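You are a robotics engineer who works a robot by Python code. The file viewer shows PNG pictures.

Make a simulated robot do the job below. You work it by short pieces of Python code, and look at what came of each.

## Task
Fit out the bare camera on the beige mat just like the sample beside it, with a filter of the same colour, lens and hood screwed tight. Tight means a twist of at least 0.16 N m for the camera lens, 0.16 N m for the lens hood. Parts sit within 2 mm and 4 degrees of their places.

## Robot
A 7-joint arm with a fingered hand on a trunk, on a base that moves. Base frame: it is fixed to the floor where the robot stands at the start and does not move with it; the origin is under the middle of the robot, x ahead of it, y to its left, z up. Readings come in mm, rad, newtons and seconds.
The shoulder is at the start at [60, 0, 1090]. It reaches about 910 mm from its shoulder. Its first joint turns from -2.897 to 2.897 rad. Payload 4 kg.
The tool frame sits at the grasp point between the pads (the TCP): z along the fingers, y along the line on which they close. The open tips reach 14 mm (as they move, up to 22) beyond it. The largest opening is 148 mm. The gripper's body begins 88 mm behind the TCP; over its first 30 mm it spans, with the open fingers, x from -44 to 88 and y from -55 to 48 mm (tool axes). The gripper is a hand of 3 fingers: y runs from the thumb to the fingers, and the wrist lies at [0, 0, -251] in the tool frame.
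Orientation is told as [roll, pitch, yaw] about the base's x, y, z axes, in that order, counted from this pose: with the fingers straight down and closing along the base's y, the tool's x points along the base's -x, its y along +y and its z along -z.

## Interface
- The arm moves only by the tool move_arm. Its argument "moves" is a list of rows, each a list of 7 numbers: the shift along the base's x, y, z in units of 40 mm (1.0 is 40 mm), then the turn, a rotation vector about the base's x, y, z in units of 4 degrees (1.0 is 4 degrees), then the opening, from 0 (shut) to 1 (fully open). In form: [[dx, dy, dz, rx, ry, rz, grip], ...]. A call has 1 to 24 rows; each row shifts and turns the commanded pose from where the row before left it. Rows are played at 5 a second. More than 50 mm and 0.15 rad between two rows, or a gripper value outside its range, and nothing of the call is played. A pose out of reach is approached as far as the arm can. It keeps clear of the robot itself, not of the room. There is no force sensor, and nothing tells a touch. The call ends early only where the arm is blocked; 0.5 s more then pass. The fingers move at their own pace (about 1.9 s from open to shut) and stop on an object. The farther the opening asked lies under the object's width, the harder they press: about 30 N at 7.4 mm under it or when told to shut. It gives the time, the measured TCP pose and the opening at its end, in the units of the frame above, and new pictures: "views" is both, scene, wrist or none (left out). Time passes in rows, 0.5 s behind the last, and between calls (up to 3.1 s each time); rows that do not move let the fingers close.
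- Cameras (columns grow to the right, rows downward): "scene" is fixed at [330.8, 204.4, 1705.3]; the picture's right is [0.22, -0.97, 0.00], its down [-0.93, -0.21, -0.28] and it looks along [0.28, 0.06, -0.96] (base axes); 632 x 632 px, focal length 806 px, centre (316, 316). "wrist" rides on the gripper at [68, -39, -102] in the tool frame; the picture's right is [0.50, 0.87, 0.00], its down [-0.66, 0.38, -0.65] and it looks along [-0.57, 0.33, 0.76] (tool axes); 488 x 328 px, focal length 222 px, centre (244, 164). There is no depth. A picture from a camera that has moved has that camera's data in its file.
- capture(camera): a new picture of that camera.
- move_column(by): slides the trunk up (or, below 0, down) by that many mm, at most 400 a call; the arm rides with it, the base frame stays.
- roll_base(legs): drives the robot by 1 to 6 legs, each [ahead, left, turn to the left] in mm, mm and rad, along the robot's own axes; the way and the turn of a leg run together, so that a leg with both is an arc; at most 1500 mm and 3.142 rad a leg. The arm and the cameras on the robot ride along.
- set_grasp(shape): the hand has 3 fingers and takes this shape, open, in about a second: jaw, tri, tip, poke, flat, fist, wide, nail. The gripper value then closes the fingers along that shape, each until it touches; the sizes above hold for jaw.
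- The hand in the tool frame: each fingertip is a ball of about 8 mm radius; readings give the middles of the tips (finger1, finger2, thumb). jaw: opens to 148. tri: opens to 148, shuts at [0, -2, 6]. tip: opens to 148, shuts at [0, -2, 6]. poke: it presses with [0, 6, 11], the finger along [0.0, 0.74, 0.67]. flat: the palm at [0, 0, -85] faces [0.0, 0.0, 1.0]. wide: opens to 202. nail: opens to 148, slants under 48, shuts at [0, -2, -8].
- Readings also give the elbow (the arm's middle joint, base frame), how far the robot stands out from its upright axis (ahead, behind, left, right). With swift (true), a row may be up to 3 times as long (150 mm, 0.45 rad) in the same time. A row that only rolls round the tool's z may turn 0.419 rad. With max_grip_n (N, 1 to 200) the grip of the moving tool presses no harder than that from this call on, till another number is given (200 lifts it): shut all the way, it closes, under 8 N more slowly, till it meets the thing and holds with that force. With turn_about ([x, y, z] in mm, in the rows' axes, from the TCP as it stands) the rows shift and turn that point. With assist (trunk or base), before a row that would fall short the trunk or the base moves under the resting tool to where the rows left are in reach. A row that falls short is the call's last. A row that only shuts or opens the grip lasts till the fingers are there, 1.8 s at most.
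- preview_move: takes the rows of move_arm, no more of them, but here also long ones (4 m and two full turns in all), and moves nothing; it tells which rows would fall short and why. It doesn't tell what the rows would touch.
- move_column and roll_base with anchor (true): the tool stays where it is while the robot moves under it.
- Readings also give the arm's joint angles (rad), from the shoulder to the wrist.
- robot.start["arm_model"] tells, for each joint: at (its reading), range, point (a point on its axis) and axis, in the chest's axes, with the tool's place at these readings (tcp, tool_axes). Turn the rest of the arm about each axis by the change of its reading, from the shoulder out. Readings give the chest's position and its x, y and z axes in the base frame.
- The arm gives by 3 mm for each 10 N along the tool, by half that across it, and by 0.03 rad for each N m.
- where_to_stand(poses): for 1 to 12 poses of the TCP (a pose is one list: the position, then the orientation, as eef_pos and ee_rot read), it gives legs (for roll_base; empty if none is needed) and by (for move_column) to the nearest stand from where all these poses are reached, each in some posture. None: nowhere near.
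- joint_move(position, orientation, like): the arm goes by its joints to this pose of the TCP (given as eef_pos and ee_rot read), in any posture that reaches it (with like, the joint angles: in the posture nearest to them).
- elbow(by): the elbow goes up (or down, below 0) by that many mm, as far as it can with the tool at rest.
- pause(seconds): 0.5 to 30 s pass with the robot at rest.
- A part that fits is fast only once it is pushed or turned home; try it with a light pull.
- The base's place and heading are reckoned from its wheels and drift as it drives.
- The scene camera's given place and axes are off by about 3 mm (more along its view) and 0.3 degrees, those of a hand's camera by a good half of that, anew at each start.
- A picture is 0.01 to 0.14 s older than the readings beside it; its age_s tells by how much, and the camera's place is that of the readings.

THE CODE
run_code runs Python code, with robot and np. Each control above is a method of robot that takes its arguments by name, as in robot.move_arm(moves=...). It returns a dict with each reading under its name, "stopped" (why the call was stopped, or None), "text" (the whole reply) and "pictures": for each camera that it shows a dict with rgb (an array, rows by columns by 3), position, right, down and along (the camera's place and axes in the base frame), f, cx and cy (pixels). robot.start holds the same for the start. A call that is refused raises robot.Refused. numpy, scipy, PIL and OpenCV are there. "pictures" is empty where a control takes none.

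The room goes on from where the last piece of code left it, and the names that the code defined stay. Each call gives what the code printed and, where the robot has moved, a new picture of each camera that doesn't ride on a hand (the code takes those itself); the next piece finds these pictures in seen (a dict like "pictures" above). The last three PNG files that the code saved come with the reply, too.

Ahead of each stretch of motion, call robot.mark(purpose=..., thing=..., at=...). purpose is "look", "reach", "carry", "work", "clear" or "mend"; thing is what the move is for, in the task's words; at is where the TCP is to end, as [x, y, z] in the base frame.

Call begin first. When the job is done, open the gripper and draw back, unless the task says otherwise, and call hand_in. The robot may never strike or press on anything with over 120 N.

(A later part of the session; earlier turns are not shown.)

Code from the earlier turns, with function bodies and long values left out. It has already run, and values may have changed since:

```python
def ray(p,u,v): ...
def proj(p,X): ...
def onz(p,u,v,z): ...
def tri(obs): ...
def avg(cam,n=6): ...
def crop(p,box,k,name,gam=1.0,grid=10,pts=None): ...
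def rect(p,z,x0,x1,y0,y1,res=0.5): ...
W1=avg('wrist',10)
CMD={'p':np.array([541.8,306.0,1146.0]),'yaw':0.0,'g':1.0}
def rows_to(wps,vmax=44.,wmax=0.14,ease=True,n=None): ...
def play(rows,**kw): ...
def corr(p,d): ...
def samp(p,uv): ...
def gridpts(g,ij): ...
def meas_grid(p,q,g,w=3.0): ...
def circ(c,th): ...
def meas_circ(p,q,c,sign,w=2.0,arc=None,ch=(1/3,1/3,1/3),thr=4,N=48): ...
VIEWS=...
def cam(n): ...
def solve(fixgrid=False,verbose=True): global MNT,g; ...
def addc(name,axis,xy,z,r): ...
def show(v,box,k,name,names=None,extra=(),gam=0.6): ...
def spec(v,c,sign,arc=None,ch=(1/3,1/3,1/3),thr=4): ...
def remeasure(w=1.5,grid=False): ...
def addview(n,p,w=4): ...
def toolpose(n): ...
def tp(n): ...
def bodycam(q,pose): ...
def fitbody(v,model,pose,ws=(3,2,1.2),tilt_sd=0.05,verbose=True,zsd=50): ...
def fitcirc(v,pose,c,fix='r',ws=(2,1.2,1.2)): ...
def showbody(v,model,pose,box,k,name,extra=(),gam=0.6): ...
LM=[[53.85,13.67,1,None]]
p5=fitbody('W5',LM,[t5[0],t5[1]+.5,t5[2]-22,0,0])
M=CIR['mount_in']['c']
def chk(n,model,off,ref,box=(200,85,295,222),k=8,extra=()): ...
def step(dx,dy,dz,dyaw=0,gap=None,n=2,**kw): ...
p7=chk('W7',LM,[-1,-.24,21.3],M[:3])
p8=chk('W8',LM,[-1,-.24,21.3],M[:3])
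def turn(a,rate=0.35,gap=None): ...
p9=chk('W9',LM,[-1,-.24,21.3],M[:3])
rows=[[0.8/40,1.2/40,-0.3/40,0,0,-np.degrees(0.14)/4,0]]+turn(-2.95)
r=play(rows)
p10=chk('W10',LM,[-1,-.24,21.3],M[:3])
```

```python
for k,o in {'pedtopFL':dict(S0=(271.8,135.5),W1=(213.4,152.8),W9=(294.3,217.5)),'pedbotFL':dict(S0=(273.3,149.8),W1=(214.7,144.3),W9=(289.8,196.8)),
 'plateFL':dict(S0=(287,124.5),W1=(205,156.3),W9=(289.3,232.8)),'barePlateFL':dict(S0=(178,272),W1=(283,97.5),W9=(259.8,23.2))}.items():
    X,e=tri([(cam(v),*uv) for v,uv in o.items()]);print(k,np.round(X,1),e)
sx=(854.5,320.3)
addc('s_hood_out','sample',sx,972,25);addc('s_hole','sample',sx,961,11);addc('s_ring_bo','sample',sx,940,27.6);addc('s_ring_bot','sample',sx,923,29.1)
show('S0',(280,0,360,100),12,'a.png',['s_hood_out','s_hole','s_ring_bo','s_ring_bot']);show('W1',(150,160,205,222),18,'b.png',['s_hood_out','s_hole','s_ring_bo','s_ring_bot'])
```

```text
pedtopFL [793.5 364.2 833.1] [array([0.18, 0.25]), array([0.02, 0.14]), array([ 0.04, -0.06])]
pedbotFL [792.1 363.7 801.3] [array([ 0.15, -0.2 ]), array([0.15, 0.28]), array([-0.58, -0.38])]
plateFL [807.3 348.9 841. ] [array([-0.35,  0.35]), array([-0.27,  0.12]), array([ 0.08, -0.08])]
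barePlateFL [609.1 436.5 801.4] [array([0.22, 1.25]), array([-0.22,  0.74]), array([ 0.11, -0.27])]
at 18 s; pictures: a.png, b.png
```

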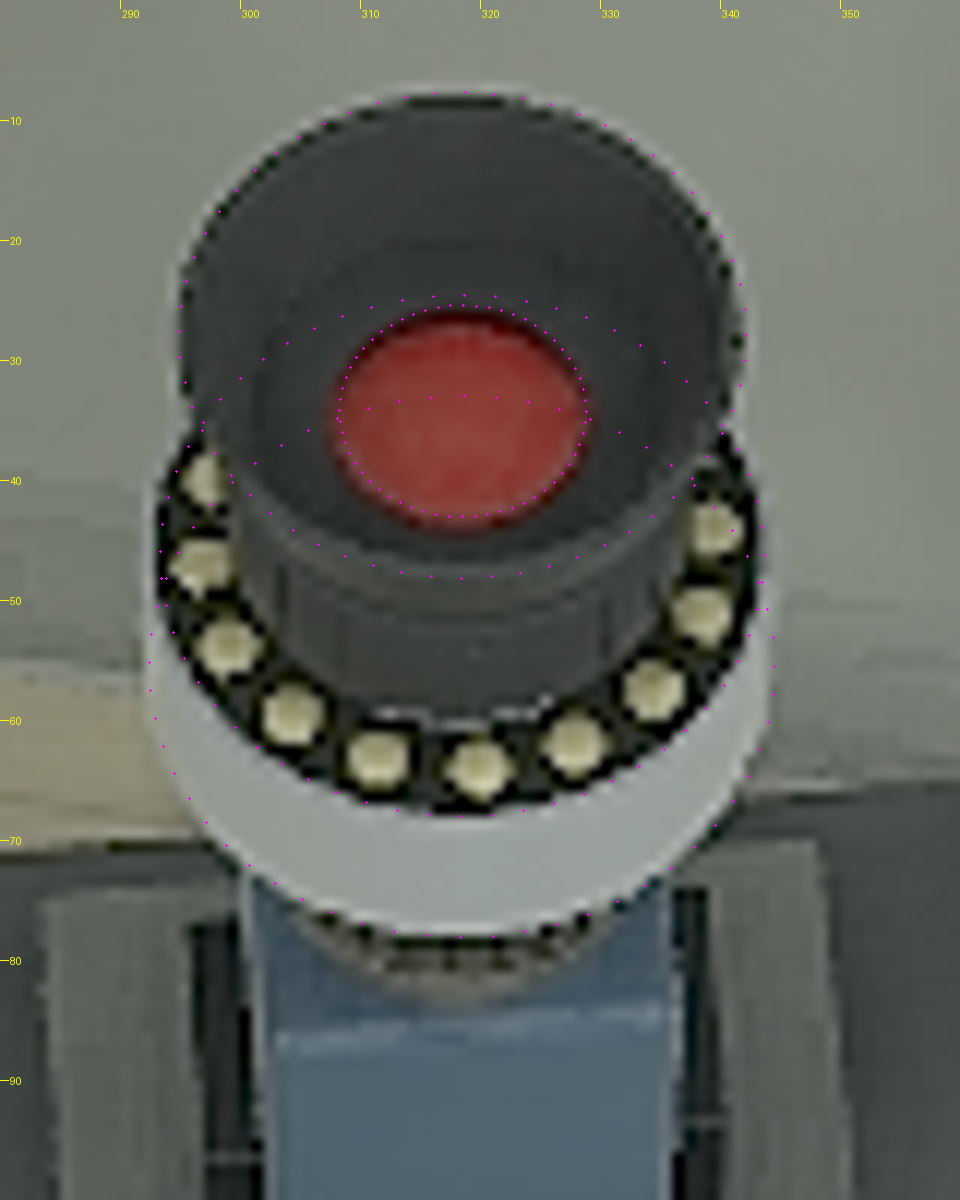

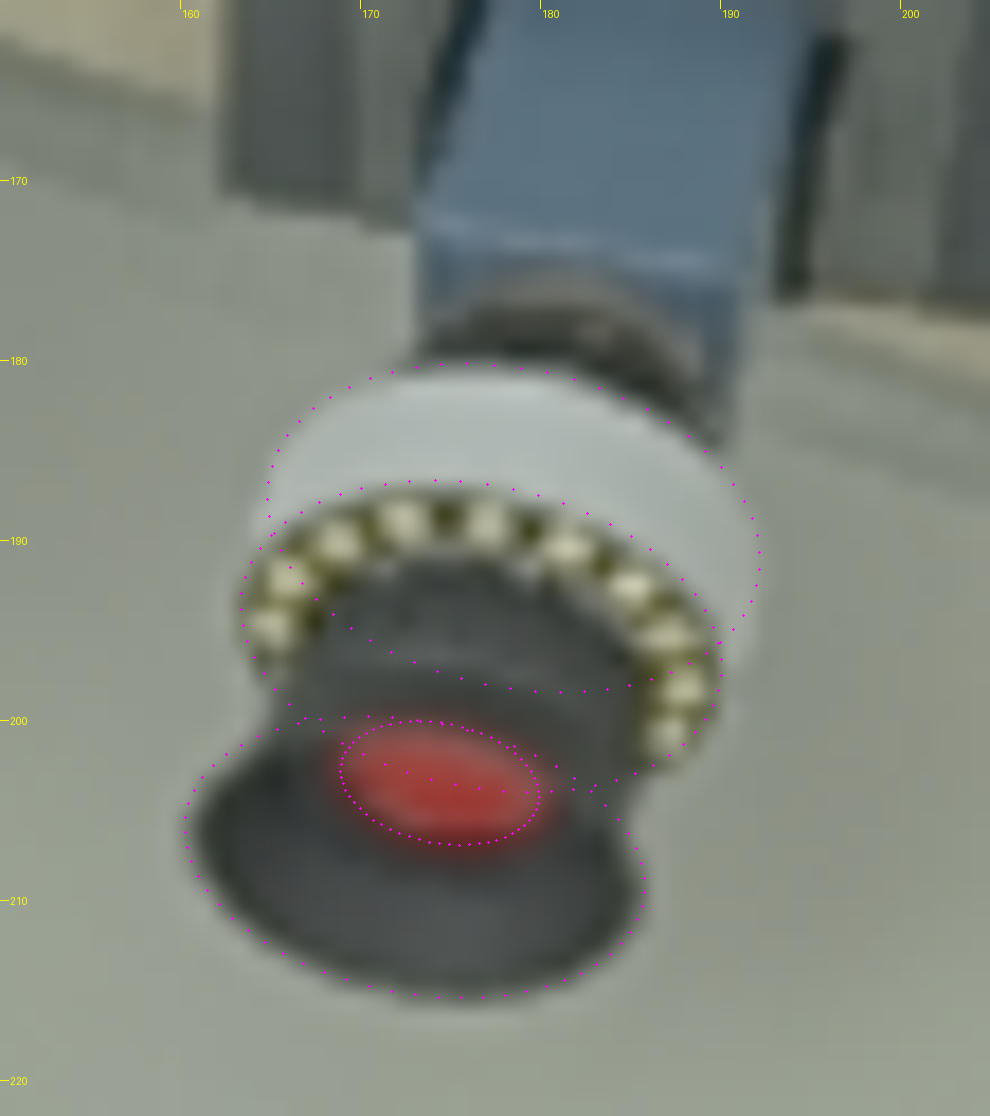

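```python
for a in (0.5,0.8,1.1):
    print(a,robot.preview_move(moves=turn(-a))['text'][:200])
for a in (5.9,6.2,6.5):
    print(a,robot.preview_move(moves=turn(a,0.4))['text'][:200])
```

```text
0.5 every row is in reach
fingertips at the last pose, as now bent (base frame): [[632.0, 379.0, 880.0], [633.0, 420.0, 880.0], [670.0, 398.0, 880.0]]
0.8 every row is in reach
fingertips at the last pose, as now bent (base frame): [[627.0, 384.0, 880.0], [640.0, 423.0, 880.0], [669.0, 391.0, 880.0]]
1.1 would fall short: row 4 (row 4: joint 7 at its end (1 is at the shoulder); short by 0.0 mm and 0.157 rad; another posture of the arm reaches the last pose; with assist the robot looks for a place from
5.9 every row is in reach
fingertips at the last pose, as now bent (base frame): [[634.0, 378.0, 880.0], [630.0, 419.0, 880.0], [670.0, 401.0, 880.0]]
6.2 every row is in reach
fingertips at the last pose, as now bent (base frame): [[641.0, 376.0, 880.0], [625.0, 414.0, 880.0], [668.0, 409.0, 880.0]]
6.5 every row is in reach
fingertips at the last pose, as now bent (base frame): [[648.0, 376.0, 880.0], [622.0, 407.0, 880.0], [664.0, 416.0, 880.0]]
at 18 s; pictures: scene
```

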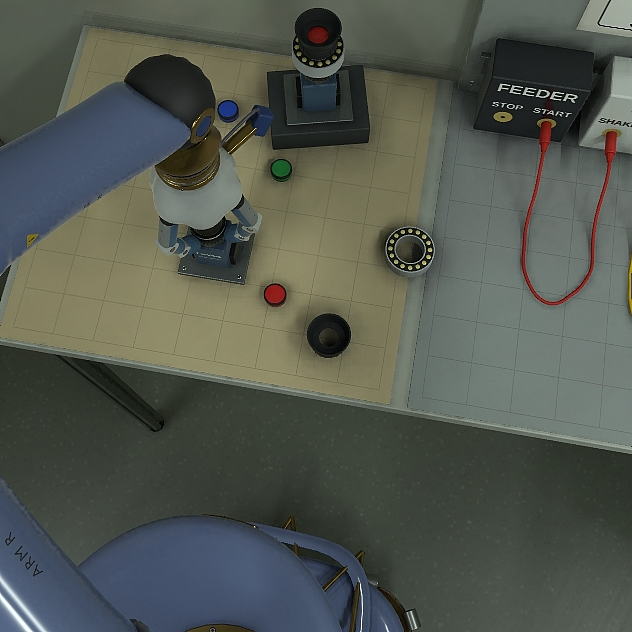

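```python
robot.mark(purpose="work",thing="camera lens",at=[644.0,398.0,885.5])
rows=[[0,0,0,0,0,0,54/148]]+turn(6.0,0.4,54)
r=play(rows)
p11=chk('W11',LM,[-1,-.24,19.3],M[:3])
```

```text
t 22.9 stopped None | cmd [644.  398.  885.5] 1.76 gap 54.0
  pos [644.8, 397.2, 884.8] d [ 0.8 -0.8 -0.7] rot [-0.003, 0.005, 1.765] gap 54.1 tips [[31.4, 17.6, 6.1], [-30.3, 17.1, 6.4], [0.1, -34.6, 5.4]]
  q [-0.084, 0.66, 0.267, 1.707, -0.234, 0.806, -2.875] chest [117.1, 263.2, 1090.2]
noise 2.5770998584939075
W11 grid pts 233 med 0.061 d [-1.17 -0.31 -0.85] [-0.0007 -0.0012 -0.002 ]
W11 tcp [645.59 397.32 886.03] z axis [ 0.0023 -0.0034 -1.    ] yaw 1.7664
W11 pose [645.18 398.03 866.26] tilt deg [-0.17  0.08] [(72, 0.05, 0.11), (28, -0.05, 0.15), (26, 0.05, 0.09), (23, -0.06, 0.07), (30, -0.17, 0.27)]
part-ref [ 0.01 -0.15 -1.89] in tool [-0.84  0.3  19.76] tcp-cmd [ 1.59 -0.68  0.53]
at 23 s; pictures: scene, w.png
```

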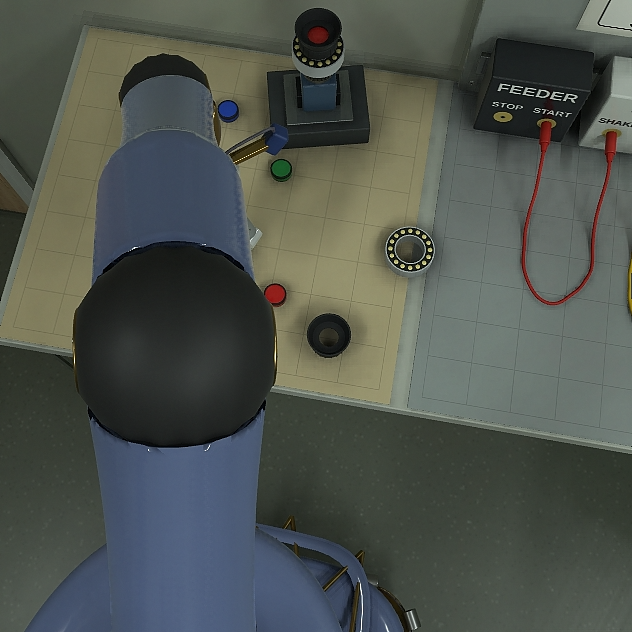

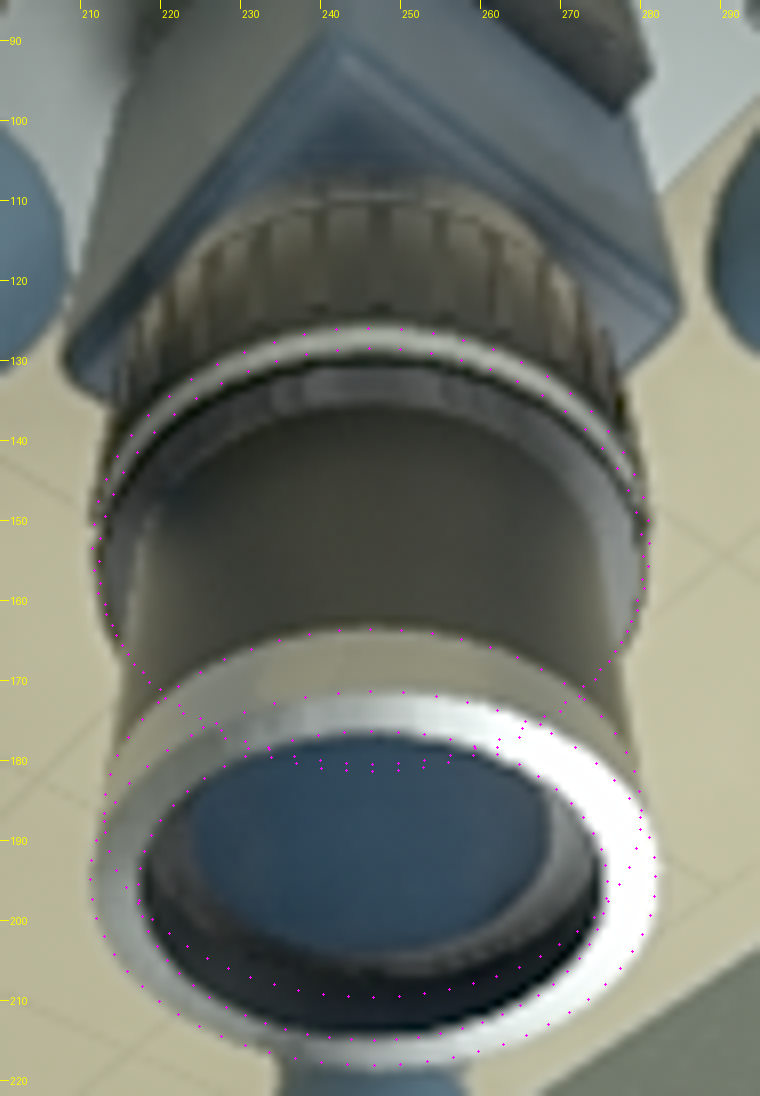

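```python
def ribs(v,pose,hs=(9,11,13,15,17,19),rr=19.8,half=38,N=None):
    p=VIEWS[v]['p'];b=bodycam(cam(v),np.array(pose,float))
    a0=np.arctan2(b['position'][1],b['position'][0]);d=np.radians(np.linspace(-half,half,200));th=a0+d
    y=np.mean([samp(p,proj(b,circ([0,0,h,rr],th))).mean(1) for h in hs],0)
    y=(y-np.polyval(np.polyfit(d,y,3),d))*np.hanning(200)
    if N is None:
        Ns=np.arange(8,50);A=[abs((y*np.exp(-1j*n*th)).sum()) for n in Ns];N=Ns[np.argmax(A)]
    c=(-y*np.exp(1j*N*th)).sum();per=360/N
    w=np.degrees(np.angle(c)/N)%per
    print(v,'ribs',N,'world phase',round(w,2),'hand phase',round((w-np.degrees(a0))%per,2),'of',round(per,2),'amp',round(abs(c)/100,1))
for v,ps in (('W5',p5),('W7',p7),('W8',p8),('W9',p9),('W10',p10),('W11',p11)): ribs(v,ps)
robot.mark(purpose="work",thing="camera lens",at=[644.0,398.0,885.5])
rows=[[0,0,0,0,0,0,0]]+turn(-6.3,0.35,0)
r=play(rows,max_grip_n=12)
p12=chk('W12',LM,[-1,-.24,20.3],M[:3]);ribs('W12',p12)
```

```text
W5 ribs 29 world phase 4.18 hand phase 6.88 of 12.41 amp 0.8
W7 ribs 8 world phase 36.89 hand phase 0.21 of 45.0 amp 0.6
W8 ribs 8 world phase 37.4 hand phase 0.02 of 45.0 amp 0.6
W9 ribs 29 world phase 3.72 hand phase 6.91 of 12.41 amp 0.7
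W10 ribs 28 world phase 12.3 hand phase 6.54 of 12.86 amp 0.5
W11 ribs 10 world phase 23.14 hand phase 35.26 of 36.0 amp 1.1
t 28.3 stopped None | cmd [644.  398.  885.5] -4.54 gap 0.0
  pos [644.1, 398.4, 884.3] d [ 0.1  0.4 -1.2] rot [-0.004, -0.002, 1.743] gap 35.9 tips [[21.3, 12.4, 6.3], [-21.0, 12.8, 5.2], [0.4, -25.3, 5.4]]
  q [-1.009, 0.99, -1.107, 1.709, 0.991, 1.107, 2.552] chest [116.4, 262.7, 1090.6]
noise 1.2961110500932052
W12 grid pts 238 med 0.057 d [-1.17 -0.61  0.15] [-0.0014  0.0013 -0.0016]
W12 tcp [645.65 397.86 885.18] z axis [ 0.003   0.0024 -1.    ] yaw 1.7437
W12 pose [645.16 398.02 865.5 ] tilt deg [-0.15  0.07] [(72, 0.03, 0.11), (28, -0.04, 0.23), (26, -0.03, 0.11), (23, -0.04, 0.09), (30, -0.2, 0.31)]
part-ref [-0.   -0.15 -2.66] in tool [-0.21  0.52 19.69] tcp-cmd [ 1.65 -0.14 -0.32]
W12 ribs 8 world phase 41.91 hand phase 1.31 of 45.0 amp 0.8
at 28 s; pictures: scene, w.png
```

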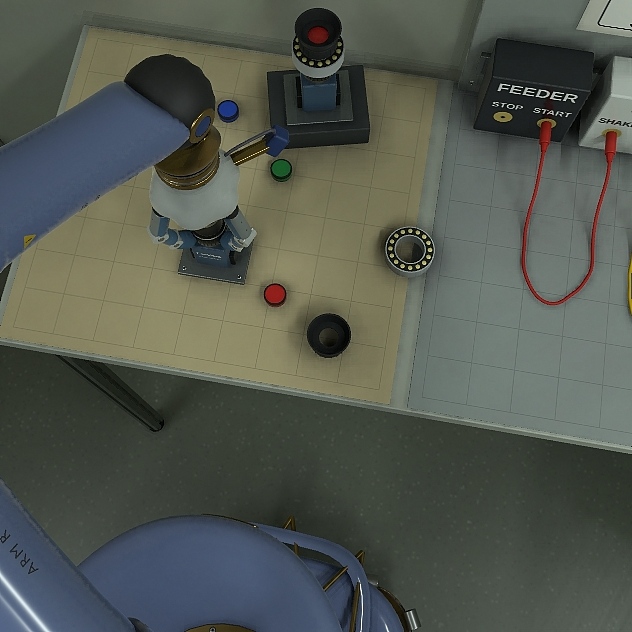

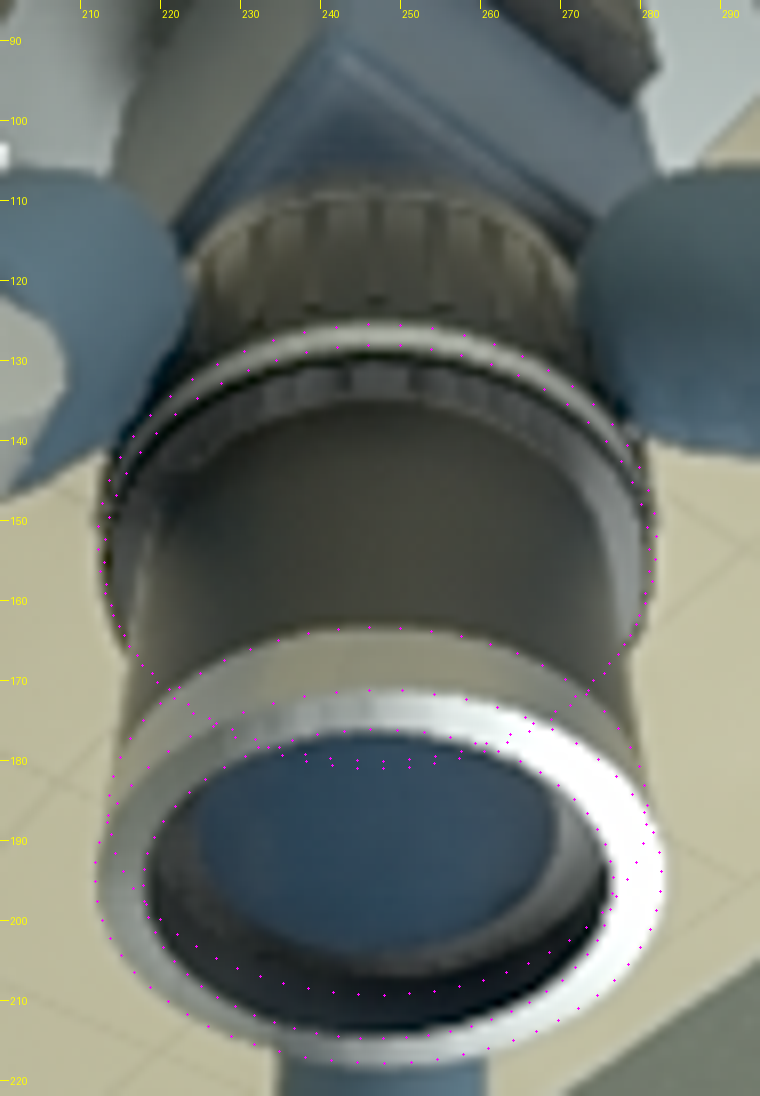

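```python
for v,ps in (('W5',p5),('W7',p7),('W8',p8),('W9',p9),('W10',p10),('W11',p11),('W12',p12)): ribs(v,ps,N=28)
robot.mark(purpose="work",thing="camera lens",at=[644.0,398.0,885.5])
r=play([[0,0,0,0,0,0,52/148]]+turn(6.3,0.4,52)+[[0,0,0,0,0,0,0]])
p13=chk('W13',LM,[-1,-.24,20.3],M[:3]);ribs('W13',p13,N=28)
r=play(turn(-6.3,0.35,0))
p14=chk('W14',LM,[-1,-.24,20.3],M[:3]);ribs('W14',p14,N=28)
```

```text
W5 ribs 28 world phase 6.64 hand phase 7.13 of 12.86 amp 0.8
W7 ribs 28 world phase 6.11 hand phase 8.0 of 12.86 amp 0.5
W8 ribs 28 world phase 6.52 hand phase 7.71 of 12.86 amp 0.6
W9 ribs 28 world phase 11.5 hand phase 7.16 of 12.86 amp 0.7
W10 ribs 28 world phase 12.3 hand phase 6.54 of 12.86 amp 0.5
W11 ribs 28 world phase 1.11 hand phase 10.67 of 12.86 amp 0.6
W12 ribs 28 world phase 2.37 hand phase 0.35 of 12.86 amp 0.6
t 34.4 stopped None | cmd [644.  398.  885.5] 1.76 gap 0.0
  pos [643.9, 399.3, 884.0] d [-0.1  1.3 -1.5] rot [0.001, 0.005, 1.759] gap 38.5 tips [[21.2, 13.0, 5.5], [-21.8, 11.5, 5.5], [-0.1, -26.2, 5.2]]
  q [-0.065, 0.663, 0.297, 1.709, -0.257, 0.81, -2.848] chest [116.9, 262.3, 1089.8]
noise 2.5484603243074
W13 grid pts 230 med 0.054 d [-1.44 -0.12 -1.52] [-0.0004  0.0009 -0.0021]
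W13 tcp [644.97 398.18 885.2 ] z axis [ 0.0013 -0.0034 -1.    ] yaw 1.7601
W13 pose [645.17 397.98 865.49] tilt deg [-0.2   0.08] [(72, 0.03, 0.11), (29, -0.05, 0.25), (26, -0.01, 0.13), (23, -0.0, 0.08), (30, -0.27, 0.36)]
part-ref [ 0.01 -0.2  -2.66] in tool [ 0.16 -0.15 19.71] tcp-cmd [ 0.97  0.18 -0.3 ]
W13 ribs 28 world phase 2.59 hand phase 12.37 of 12.86 amp 0.7
t 38.7 stopped None | cmd [644.  398.  885.5] -4.54 gap 0.0
  pos [644.0, 399.6, 883.8] d [ 0.   1.6 -1.7] rot [0.001, 0.0, 1.749] gap 36.3 tips [[21.6, 12.1, 6.1], [-19.5, 12.3, 4.7], [-0.1, -25.4, 4.5]]
  q [-0.997, 0.972, -1.084, 1.707, 0.965, 1.094, 2.56] chest [116.9, 262.3, 1090.3]
noise 4.262867605810533
W14 grid pts 233 med 0.059 d [-1.64 -0.29 -0.01] [-0.0008 -0.0007 -0.0005]
W14 tcp [645.13 398.43 884.94] z axis [-0.0005  0.0017 -1.    ] yaw 1.749
W14 pose [645.1  398.   864.68] tilt deg [-0.18  0.16] [(72, 0.02, 0.11), (28, -0.02, 0.17), (26, -0.01, 0.13), (22, 0.02, 0.09), (30, -0.18, 0.31)]
part-ref [-0.07 -0.18 -3.48] in tool [ 0.45  0.11 20.26] tcp-cmd [ 1.13  0.43 -0.56]
W14 ribs 28 world phase 4.79 hand phase 2.33 of 12.86 amp 0.6
at 39 s; pictures: scene, w.png
```

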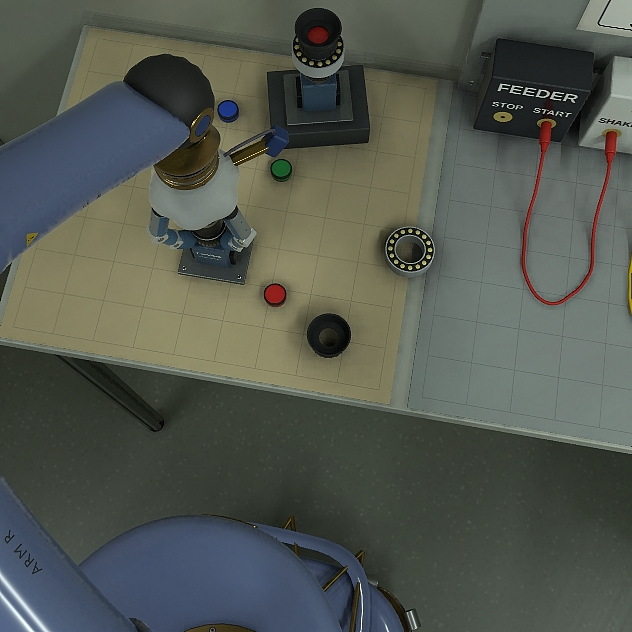

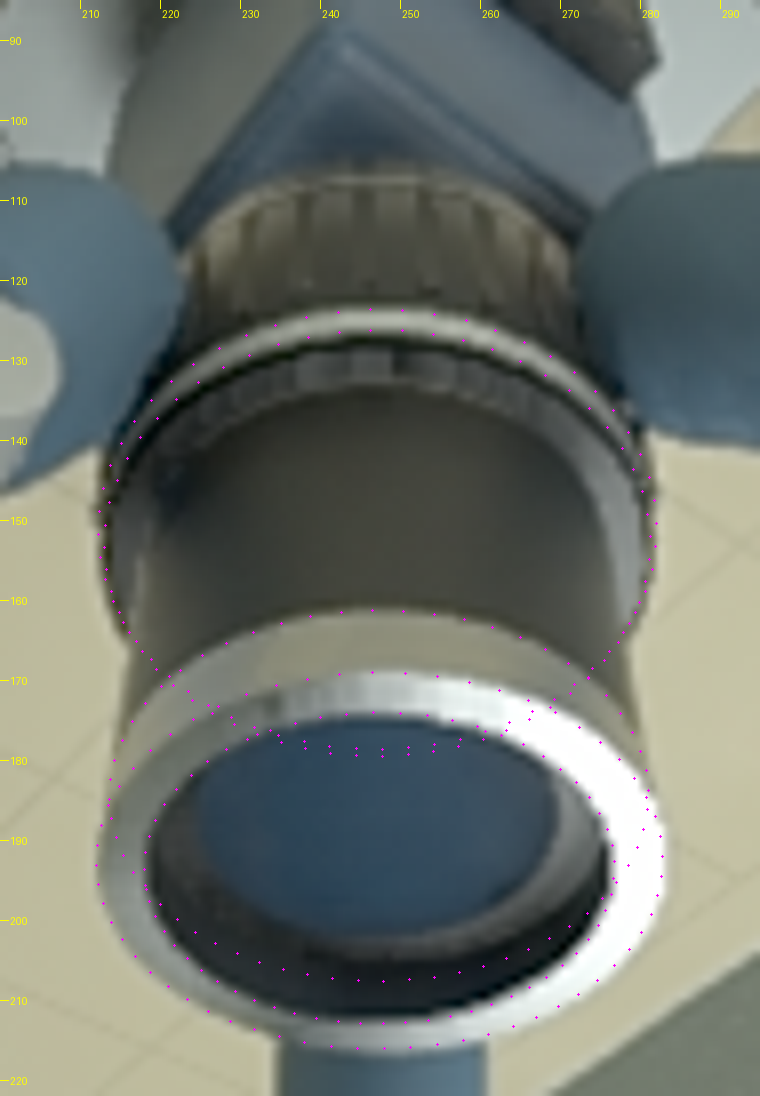

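```python
robot.mark(purpose="work",thing="camera lens",at=[644.0,398.0,885.5])
r=play([[0,0,0,0,0,0,52/148]]+turn(6.3,0.4,52)+[[0,0,0,0,0,0,0]])
p15=chk('W15',LM,[-1,-.24,20.3],M[:3]);ribs('W15',p15,N=28)
r=play(turn(-4.4,0.3,0))
p16=chk('W16',LM,[-1,-.24,20.3],M[:3]);ribs('W16',p16,N=28)
def dyaw(n):
    t,Rw=toolpose(n);y=np.arctan2(-Rw[0,1],Rw[1,1]);return round((y-VIEWS[n]['cmd']['yaw']+np.pi)%(2*np.pi)-np.pi,4)
print({n:dyaw(n) for n in VIEWS if 'cmd' in VIEWS[n]})
```

```text
t 44.8 stopped None | cmd [644.  398.  885.5] 1.76 gap 0.0
  pos [644.9, 398.2, 884.6] d [ 0.9  0.2 -0.9] rot [-0.001, 0.0, 1.766] gap 36.7 tips [[20.9, 11.6, 6.0], [-22.0, 12.7, 4.2], [-0.1, -25.4, 4.5]]
  q [-0.054, 0.665, 0.305, 1.709, -0.262, 0.805, -2.855] chest [116.7, 263.1, 1090.3]
noise 1.388317056523759
W15 grid pts 234 med 0.062 d [ 0.06 -0.67  0.56] [-0.0016  0.0012 -0.0012]
W15 tcp [645.81 397.34 884.79] z axis [ 0.0021  0.001  -1.    ] yaw 1.7665
W15 pose [645.18 397.99 864.75] tilt deg [-0.18  0.11] [(72, 0.04, 0.12), (28, -0.03, 0.22), (26, 0.01, 0.12), (22, 0.0, 0.09), (30, -0.15, 0.3)]
part-ref [ 0.02 -0.19 -3.41] in tool [-0.74  0.54 20.04] tcp-cmd [ 1.81 -0.66 -0.71]
W15 ribs 28 world phase 4.7 hand phase 1.5 of 12.86 amp 0.5
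t 48.5 stopped None | cmd [644.  398.  885.5] -2.64 gap 0.0
  pos [651.6, 405.6, 886.4] d [7.6 7.6 0.9] rot [0.003, 0.008, -2.635] gap 19.0 tips [[13.6, -6.7, 0.6], [16.2, 14.3, -9.5], [0.3, -20.0, 5.7]]
  q [-0.784, 0.771, -0.702, 1.686, 0.614, 0.902, 0.897] chest [118.4, 264.3, 1091.5]
noise 1.6035201231113663
W16 grid pts 229 med 0.064 d [-0.07 -1.68 -1.28] [-0.0026 -0.001  -0.0037]
W16 tcp [651.51 405.6  886.78] z axis [ 0.007   0.0034 -1.    ] yaw -2.6331
W16 pose [650.41 403.46 867.92] tilt deg [-2.46 -0.23] [(23, 0.01, 0.48), (3, -0.14, 0.51), (8, -0.08, 0.43), (3, 0.13, 0.32), (6, -0.03, 0.65)]
part-ref [ 5.24  5.28 -0.23] in tool [-2.15  1.33 18.84] tcp-cmd [7.51 7.6  1.28]
W16 ribs 28 world phase 11.0 hand phase 4.14 of 12.86 amp 0.8
{'W3': np.float64(0.001), 'W4': np.float64(0.001), 'W5': np.float64(0.0002), 'W6': np.float64(0.0036), 'W7': np.float64(0.0016), 'W8': np.float64(0.0016), 'W9': np.float64(0.0069), 'W10': np.float64(0.0031), 'W11': np.float64(0.0064), 'W12': np.float64(0.0005), 'W13': np.float64(0.0001), 'W14': np.float64(0.0059), 'W15': np.float64(0.0065), 'W16': np.float64(0.0069)}
at 49 s; pictures: scene, w.png
```

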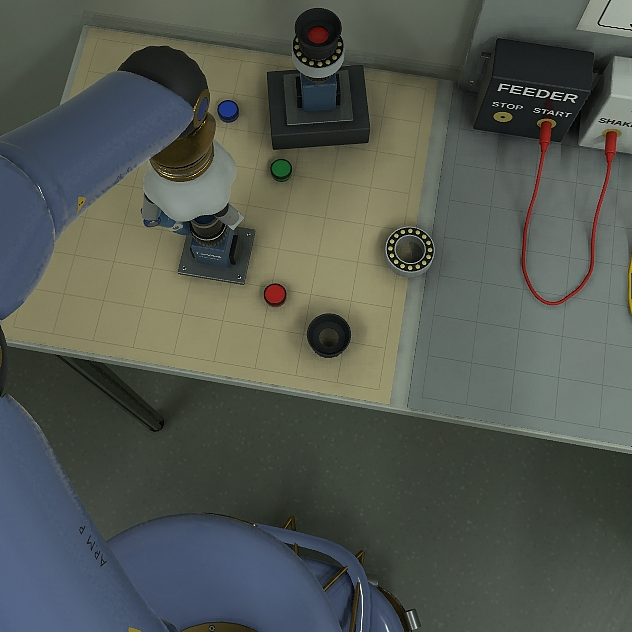

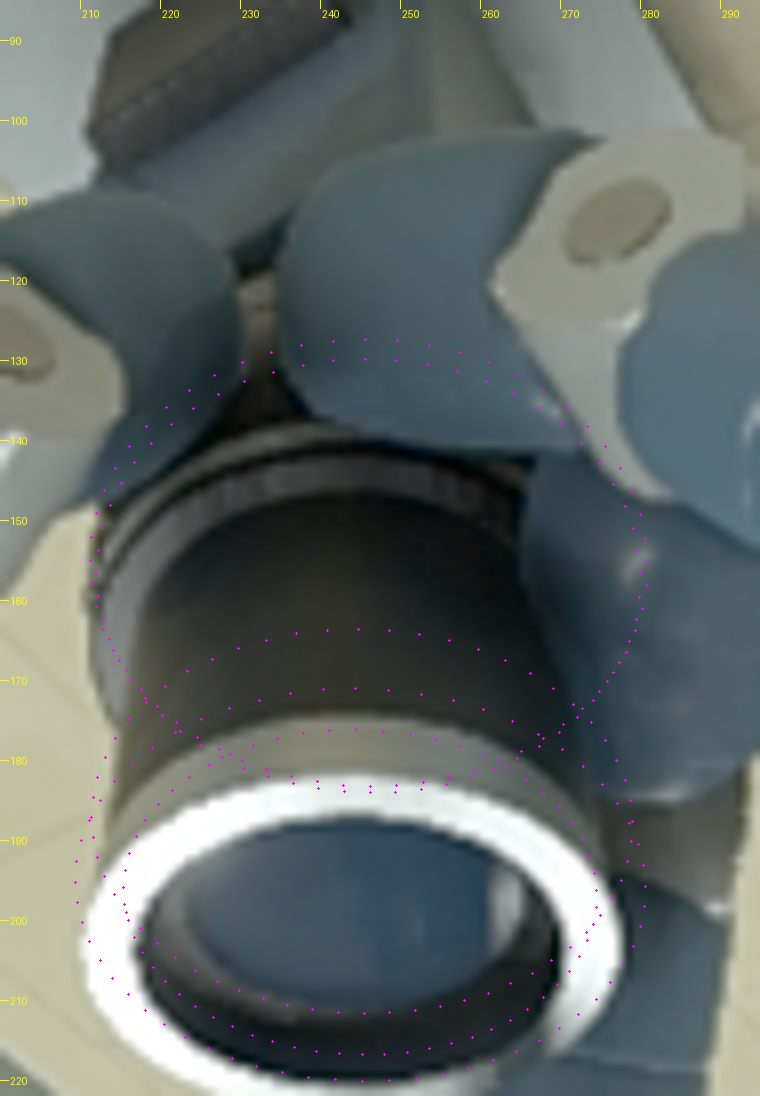

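```python
print(r['text'])
crop(VIEWS['W16']['p'],(0,0,488,328),3,'a.png',0.6,grid=50)
S2=avg('scene',4)
crop(S2,(130,140,280,300),8,'b.png',0.6)
p16=fitbody('W16',LM,[645.15,398.0,864.3,0,0])
print(p16[:3]-M[:3])
showbody('W16',LM,p16,(190,100,310,240),8,'c.png')
```

```text
t: 48.5
eef_pos: [651.6, 405.6, 886.4]
ee_rot: [0.003, 0.008, -2.635]
finger_gap: 19.0
shape: jaw
fingertips: [[13.6, -6.7, 0.6], [16.2, 14.3, -9.5], [0.3, -20.0, 5.7]]
joint angles: [-0.784, 0.771, -0.702, 1.686, 0.614, 0.902, 0.897]
elbow: [374.1, 427.2, 1312.3]
joints allow a turn about the tool's z of: [2.443, -5.061]
trunk travel left (down, up): [-525.0, 65.0]
robot x, y, heading: [119.3, 264.7, -0.001]
stands out: [598.0, 331.0, 341.0, 308.0]
chest position: [118.4, 264.3, 1091.5]
chest axes: [[1.0, 0.0016, -0.0017], [-0.0016, 1.0, -0.0016], [0.0017, 0.0016, 1.0]]
noise 1.114667728525534
W16 pose [645.23 398.55 864.63] tilt deg [ 0.46 -0.22] [(72, 0.11, 0.16), (28, -0.1, 0.18), (23, -0.08, 0.35), (13, 0.16, 0.16), (16, -0.51, 0.41)]
[ 0.06419072  0.37027544 -3.52268091]
at 49 s; pictures: a.png, b.png, c.png
```

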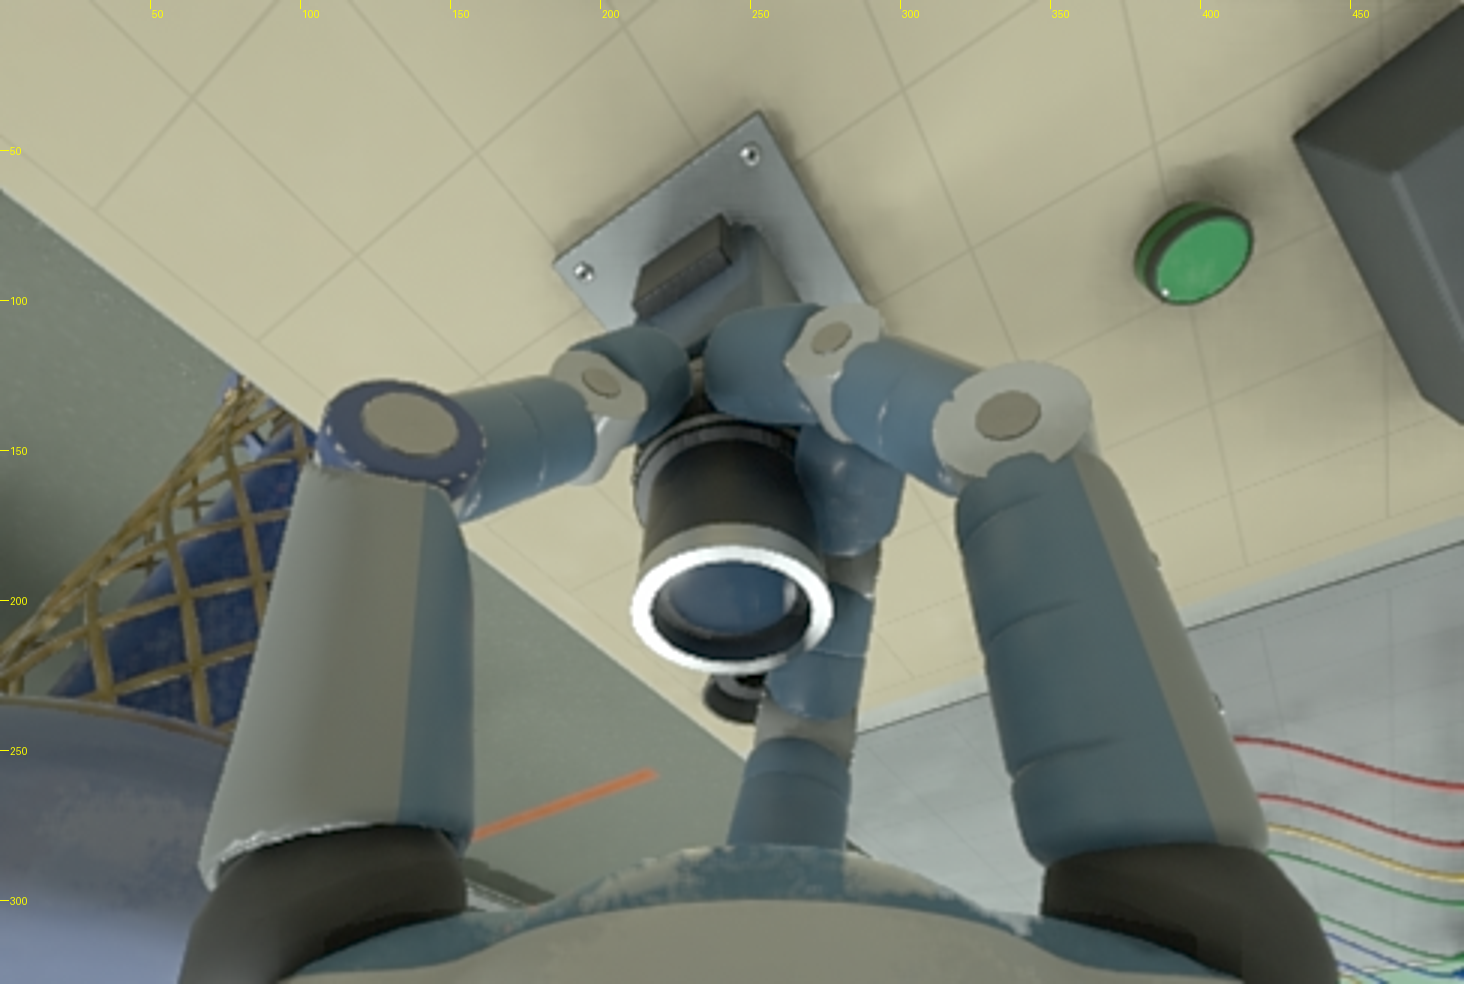

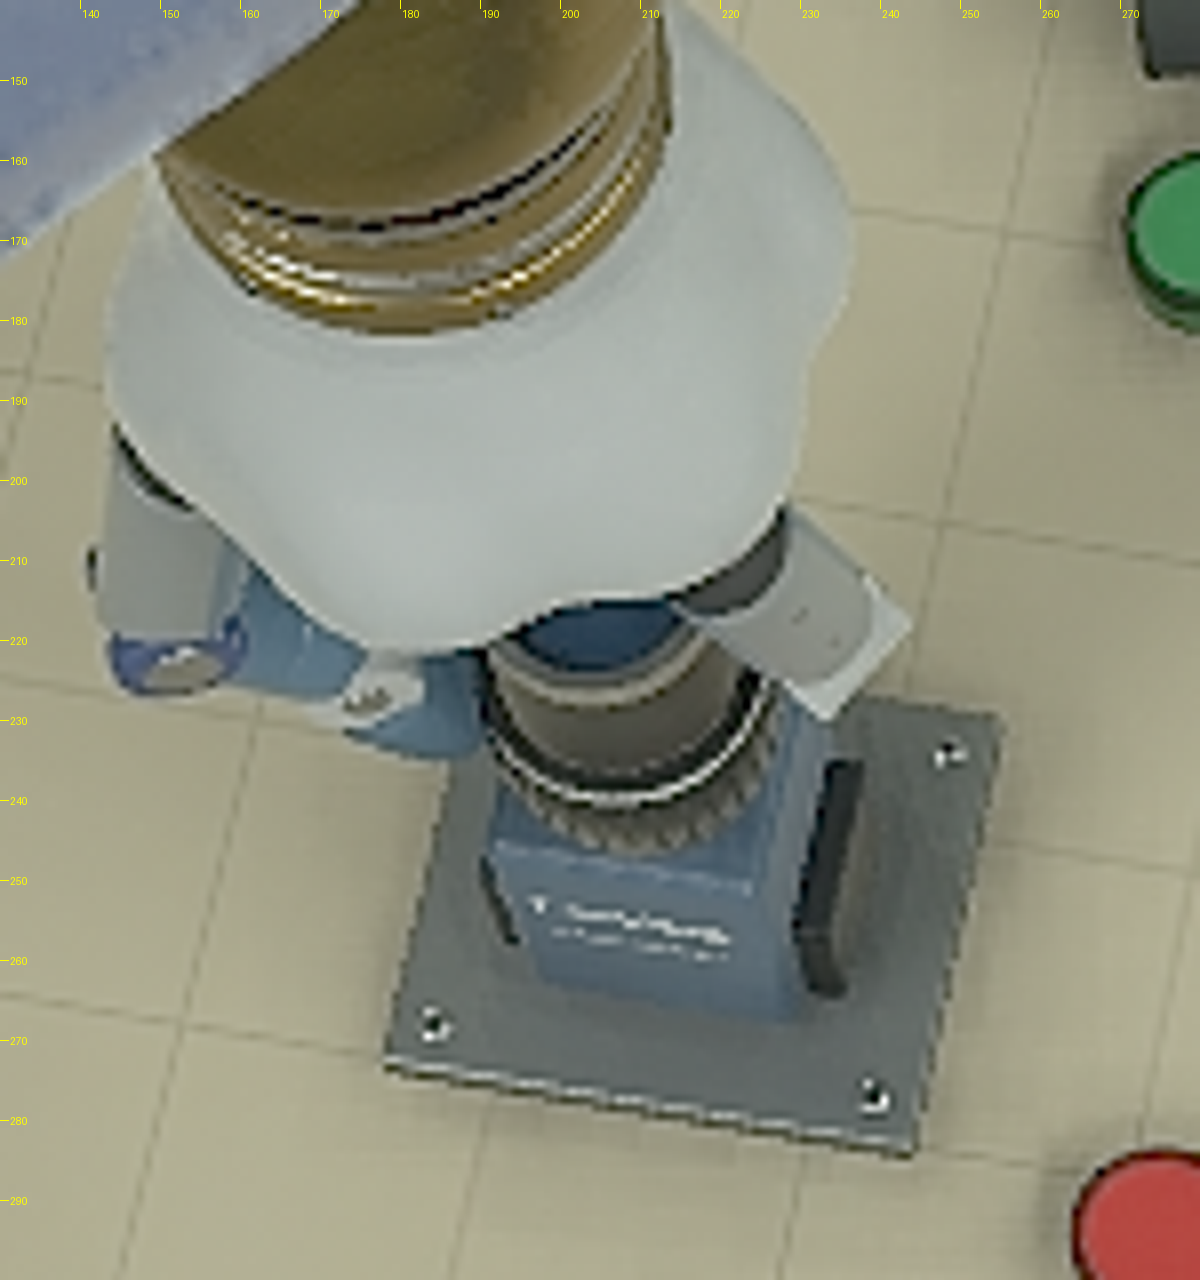

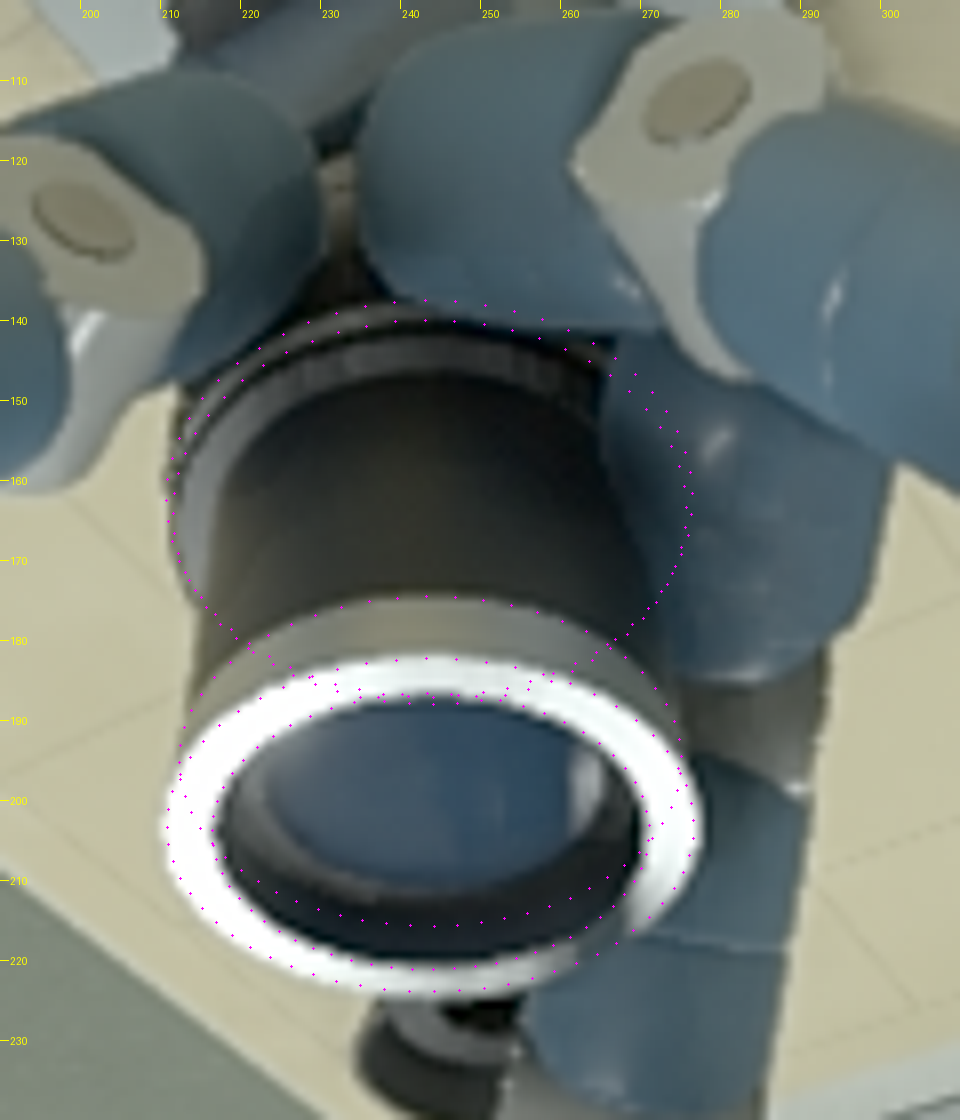

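```python
robot.mark(purpose="mend",thing="camera lens",at=[644.0,398.0,885.5])
r=play([[0,0,0,0,0,0,58/148]])
p17=chk('W17',LM,[0,0,20.5],M[:3],box=(170,70,320,230),k=7);ribs('W17',p17,N=28);print(dyaw('W17'))
```

```text
t 50.4 stopped None | cmd [644.  398.  885.5] -2.64 gap 58.0
  pos [644.0, 399.7, 884.9] d [ 0.   1.7 -0.6] rot [0.001, 0.003, -2.638] gap 59.0 tips [[32.3, 18.9, 6.4], [-32.8, 18.2, 6.1], [0.0, -37.1, 6.5]]
  q [-0.782, 0.764, -0.703, 1.71, 0.613, 0.895, 0.89] chest [116.7, 263.0, 1090.2]
noise 1.3954345387877753
W17 grid pts 227 med 0.054 d [-0.61 -0.82 -1.19] [ 0.0001 -0.0004 -0.0009]
W17 tcp [644.35 398.99 885.62] z axis [ 0.0025  0.0021 -1.    ] yaw -2.6372
W17 pose [645.19 398.33 864.55] tilt deg [ 0.28 -0.09] [(72, 0.17, 0.15), (27, -0.15, 0.14), (26, -0.0, 0.12), (23, 0.02, 0.09), (28, -0.65, 0.13)]
part-ref [ 0.03  0.15 -3.6 ] in tool [ 0.35  1.   21.07] tcp-cmd [0.35 0.99 0.12]
W17 ribs 28 world phase 10.57 hand phase 1.14 of 12.86 amp 0.5
0.0028
at 50 s; pictures: scene, w.png
```

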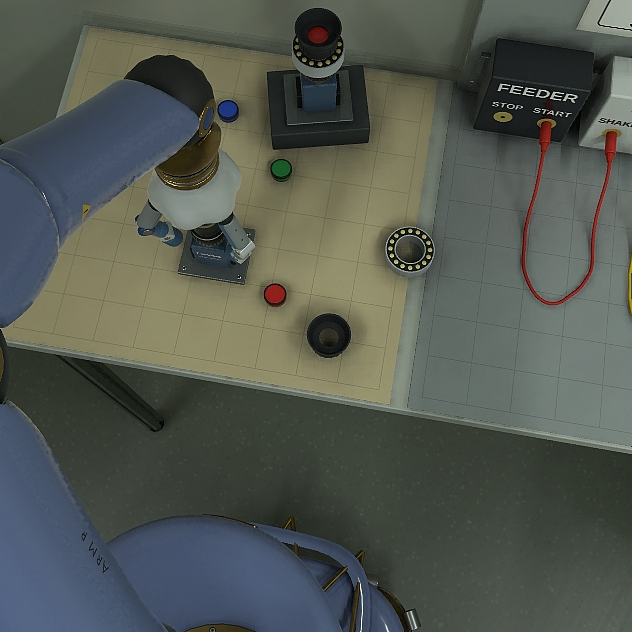

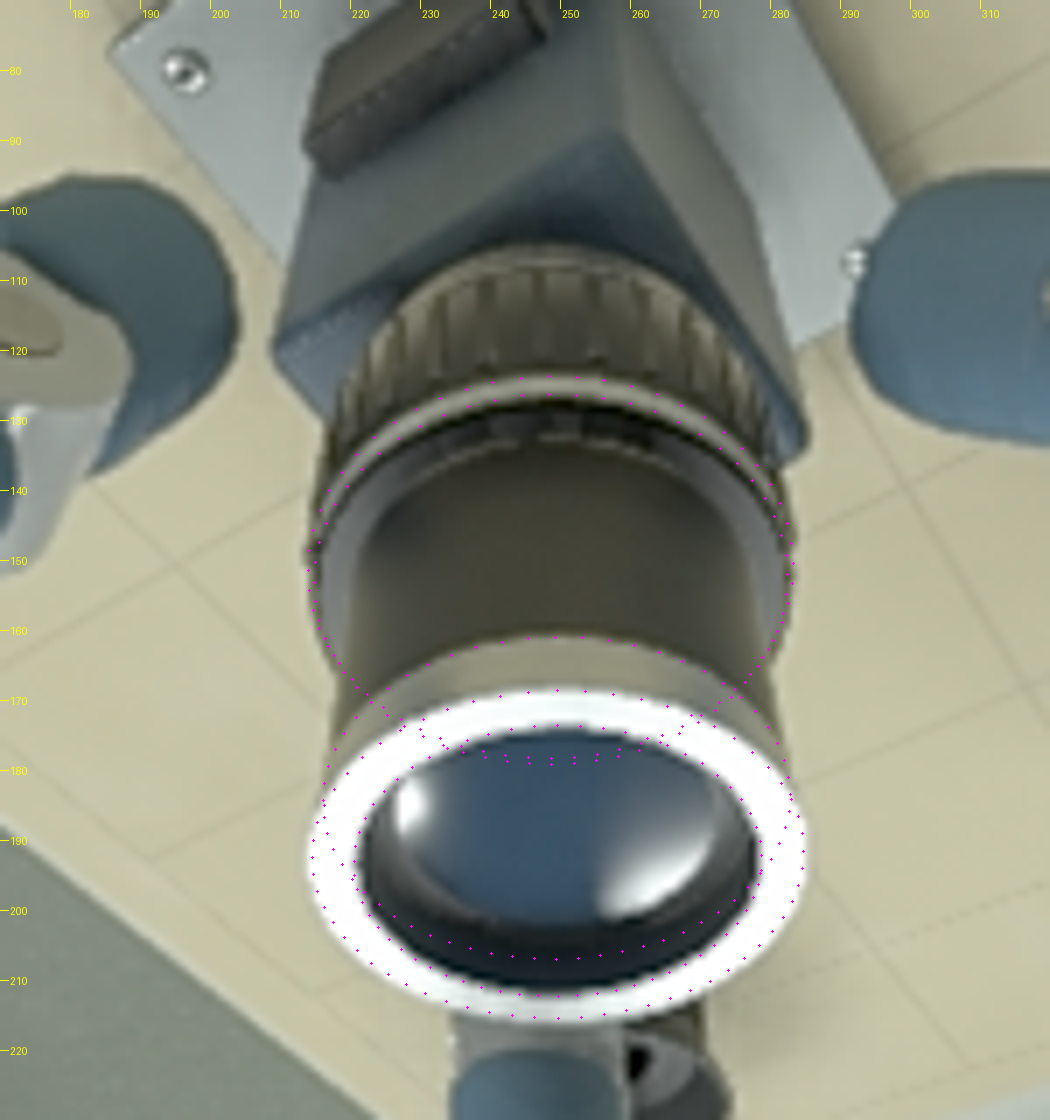

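```python
robot.mark(purpose="work",thing="camera lens",at=[644.0,398.0,885.5])
r=play([[0,0,0,0,0,0,30/148]],max_grip_n=25)
p18=chk('W18',LM,[0,0,20.5],M[:3]);ribs('W18',p17,N=28);print('lag',dyaw('W18'))
r=play(turn(-0.12,0.1))
p19=chk('W19',LM,[0,0,20.5],M[:3],box=(170,70,320,230),k=7);ribs('W19',p17,N=28);print('lag',dyaw('W19'))
```

```text
t 51.5 stopped None | cmd [644.  398.  885.5] -2.64 gap 30.0
  pos [644.9, 399.8, 884.9] d [ 0.9  1.8 -0.6] rot [0.001, 0.003, -2.638] gap 37.0 tips [[21.5, 12.4, 4.4], [-20.5, 12.4, 4.8], [-0.7, -24.1, 4.9]]
  q [-0.782, 0.766, -0.702, 1.71, 0.613, 0.894, 0.888] chest [116.9, 263.1, 1090.2]
noise 3.3050231399708694
W18 grid pts 236 med 0.053 d [-0.58 -1.39 -1.12] [ 0.     -0.0007  0.0006]
W18 tcp [644.59 399.25 884.97] z axis [ 0.0023  0.0027 -1.    ] yaw -2.6367
W18 pose [645.2  398.39 864.58] tilt deg [ 0.33 -0.11] [(72, 0.1, 0.12), (27, -0.1, 0.14), (25, 0.0, 0.21), (22, 0.04, 0.09), (27, -0.56, 0.14)]
part-ref [ 0.03  0.21 -3.57] in tool [ 0.05  1.07 20.38] tcp-cmd [ 0.59  1.25 -0.53]
W18 ribs 28 world phase 10.4 hand phase 1.04 of 12.86 amp 0.4
lag 0.0033
t 52.4 stopped None | cmd [644.  398.  885.5] -2.76 gap 30.0
  pos [644.5, 399.5, 884.8] d [ 0.5  1.5 -0.7] rot [-0.001, 0.003, -2.747] gap 36.7 tips [[22.6, 10.1, 4.7], [-17.9, 13.7, 4.2], [-0.7, -24.1, 4.9]]
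  q [-0.794, 0.775, -0.723, 1.709, 0.632, 0.904, 0.986] chest [116.5, 262.9, 1090.2]
noise 2.1834970542811694
W19 grid pts 220 med 0.066 d [-1.12 -1.55  0.42] [-0.0008 -0.0011 -0.002 ]
W19 tcp [644.23 398.94 884.88] z axis [ 0.0002  0.003  -1.    ] yaw -2.7476
W19 pose [645.19 398.38 864.59] tilt deg [ 0.31 -0.05] [(72, 0.09, 0.14), (27, -0.08, 0.12), (26, -0.04, 0.2), (23, -0.0, 0.14), (22, -0.63, 0.23)]
part-ref [ 0.02  0.2  -3.57] in tool [ 0.64  0.94 20.29] tcp-cmd [ 0.23  0.94 -0.62]
W19 ribs 28 world phase 10.27 hand phase 7.27 of 12.86 amp 0.3
lag 0.0124
at 52 s; pictures: scene, w.png
```

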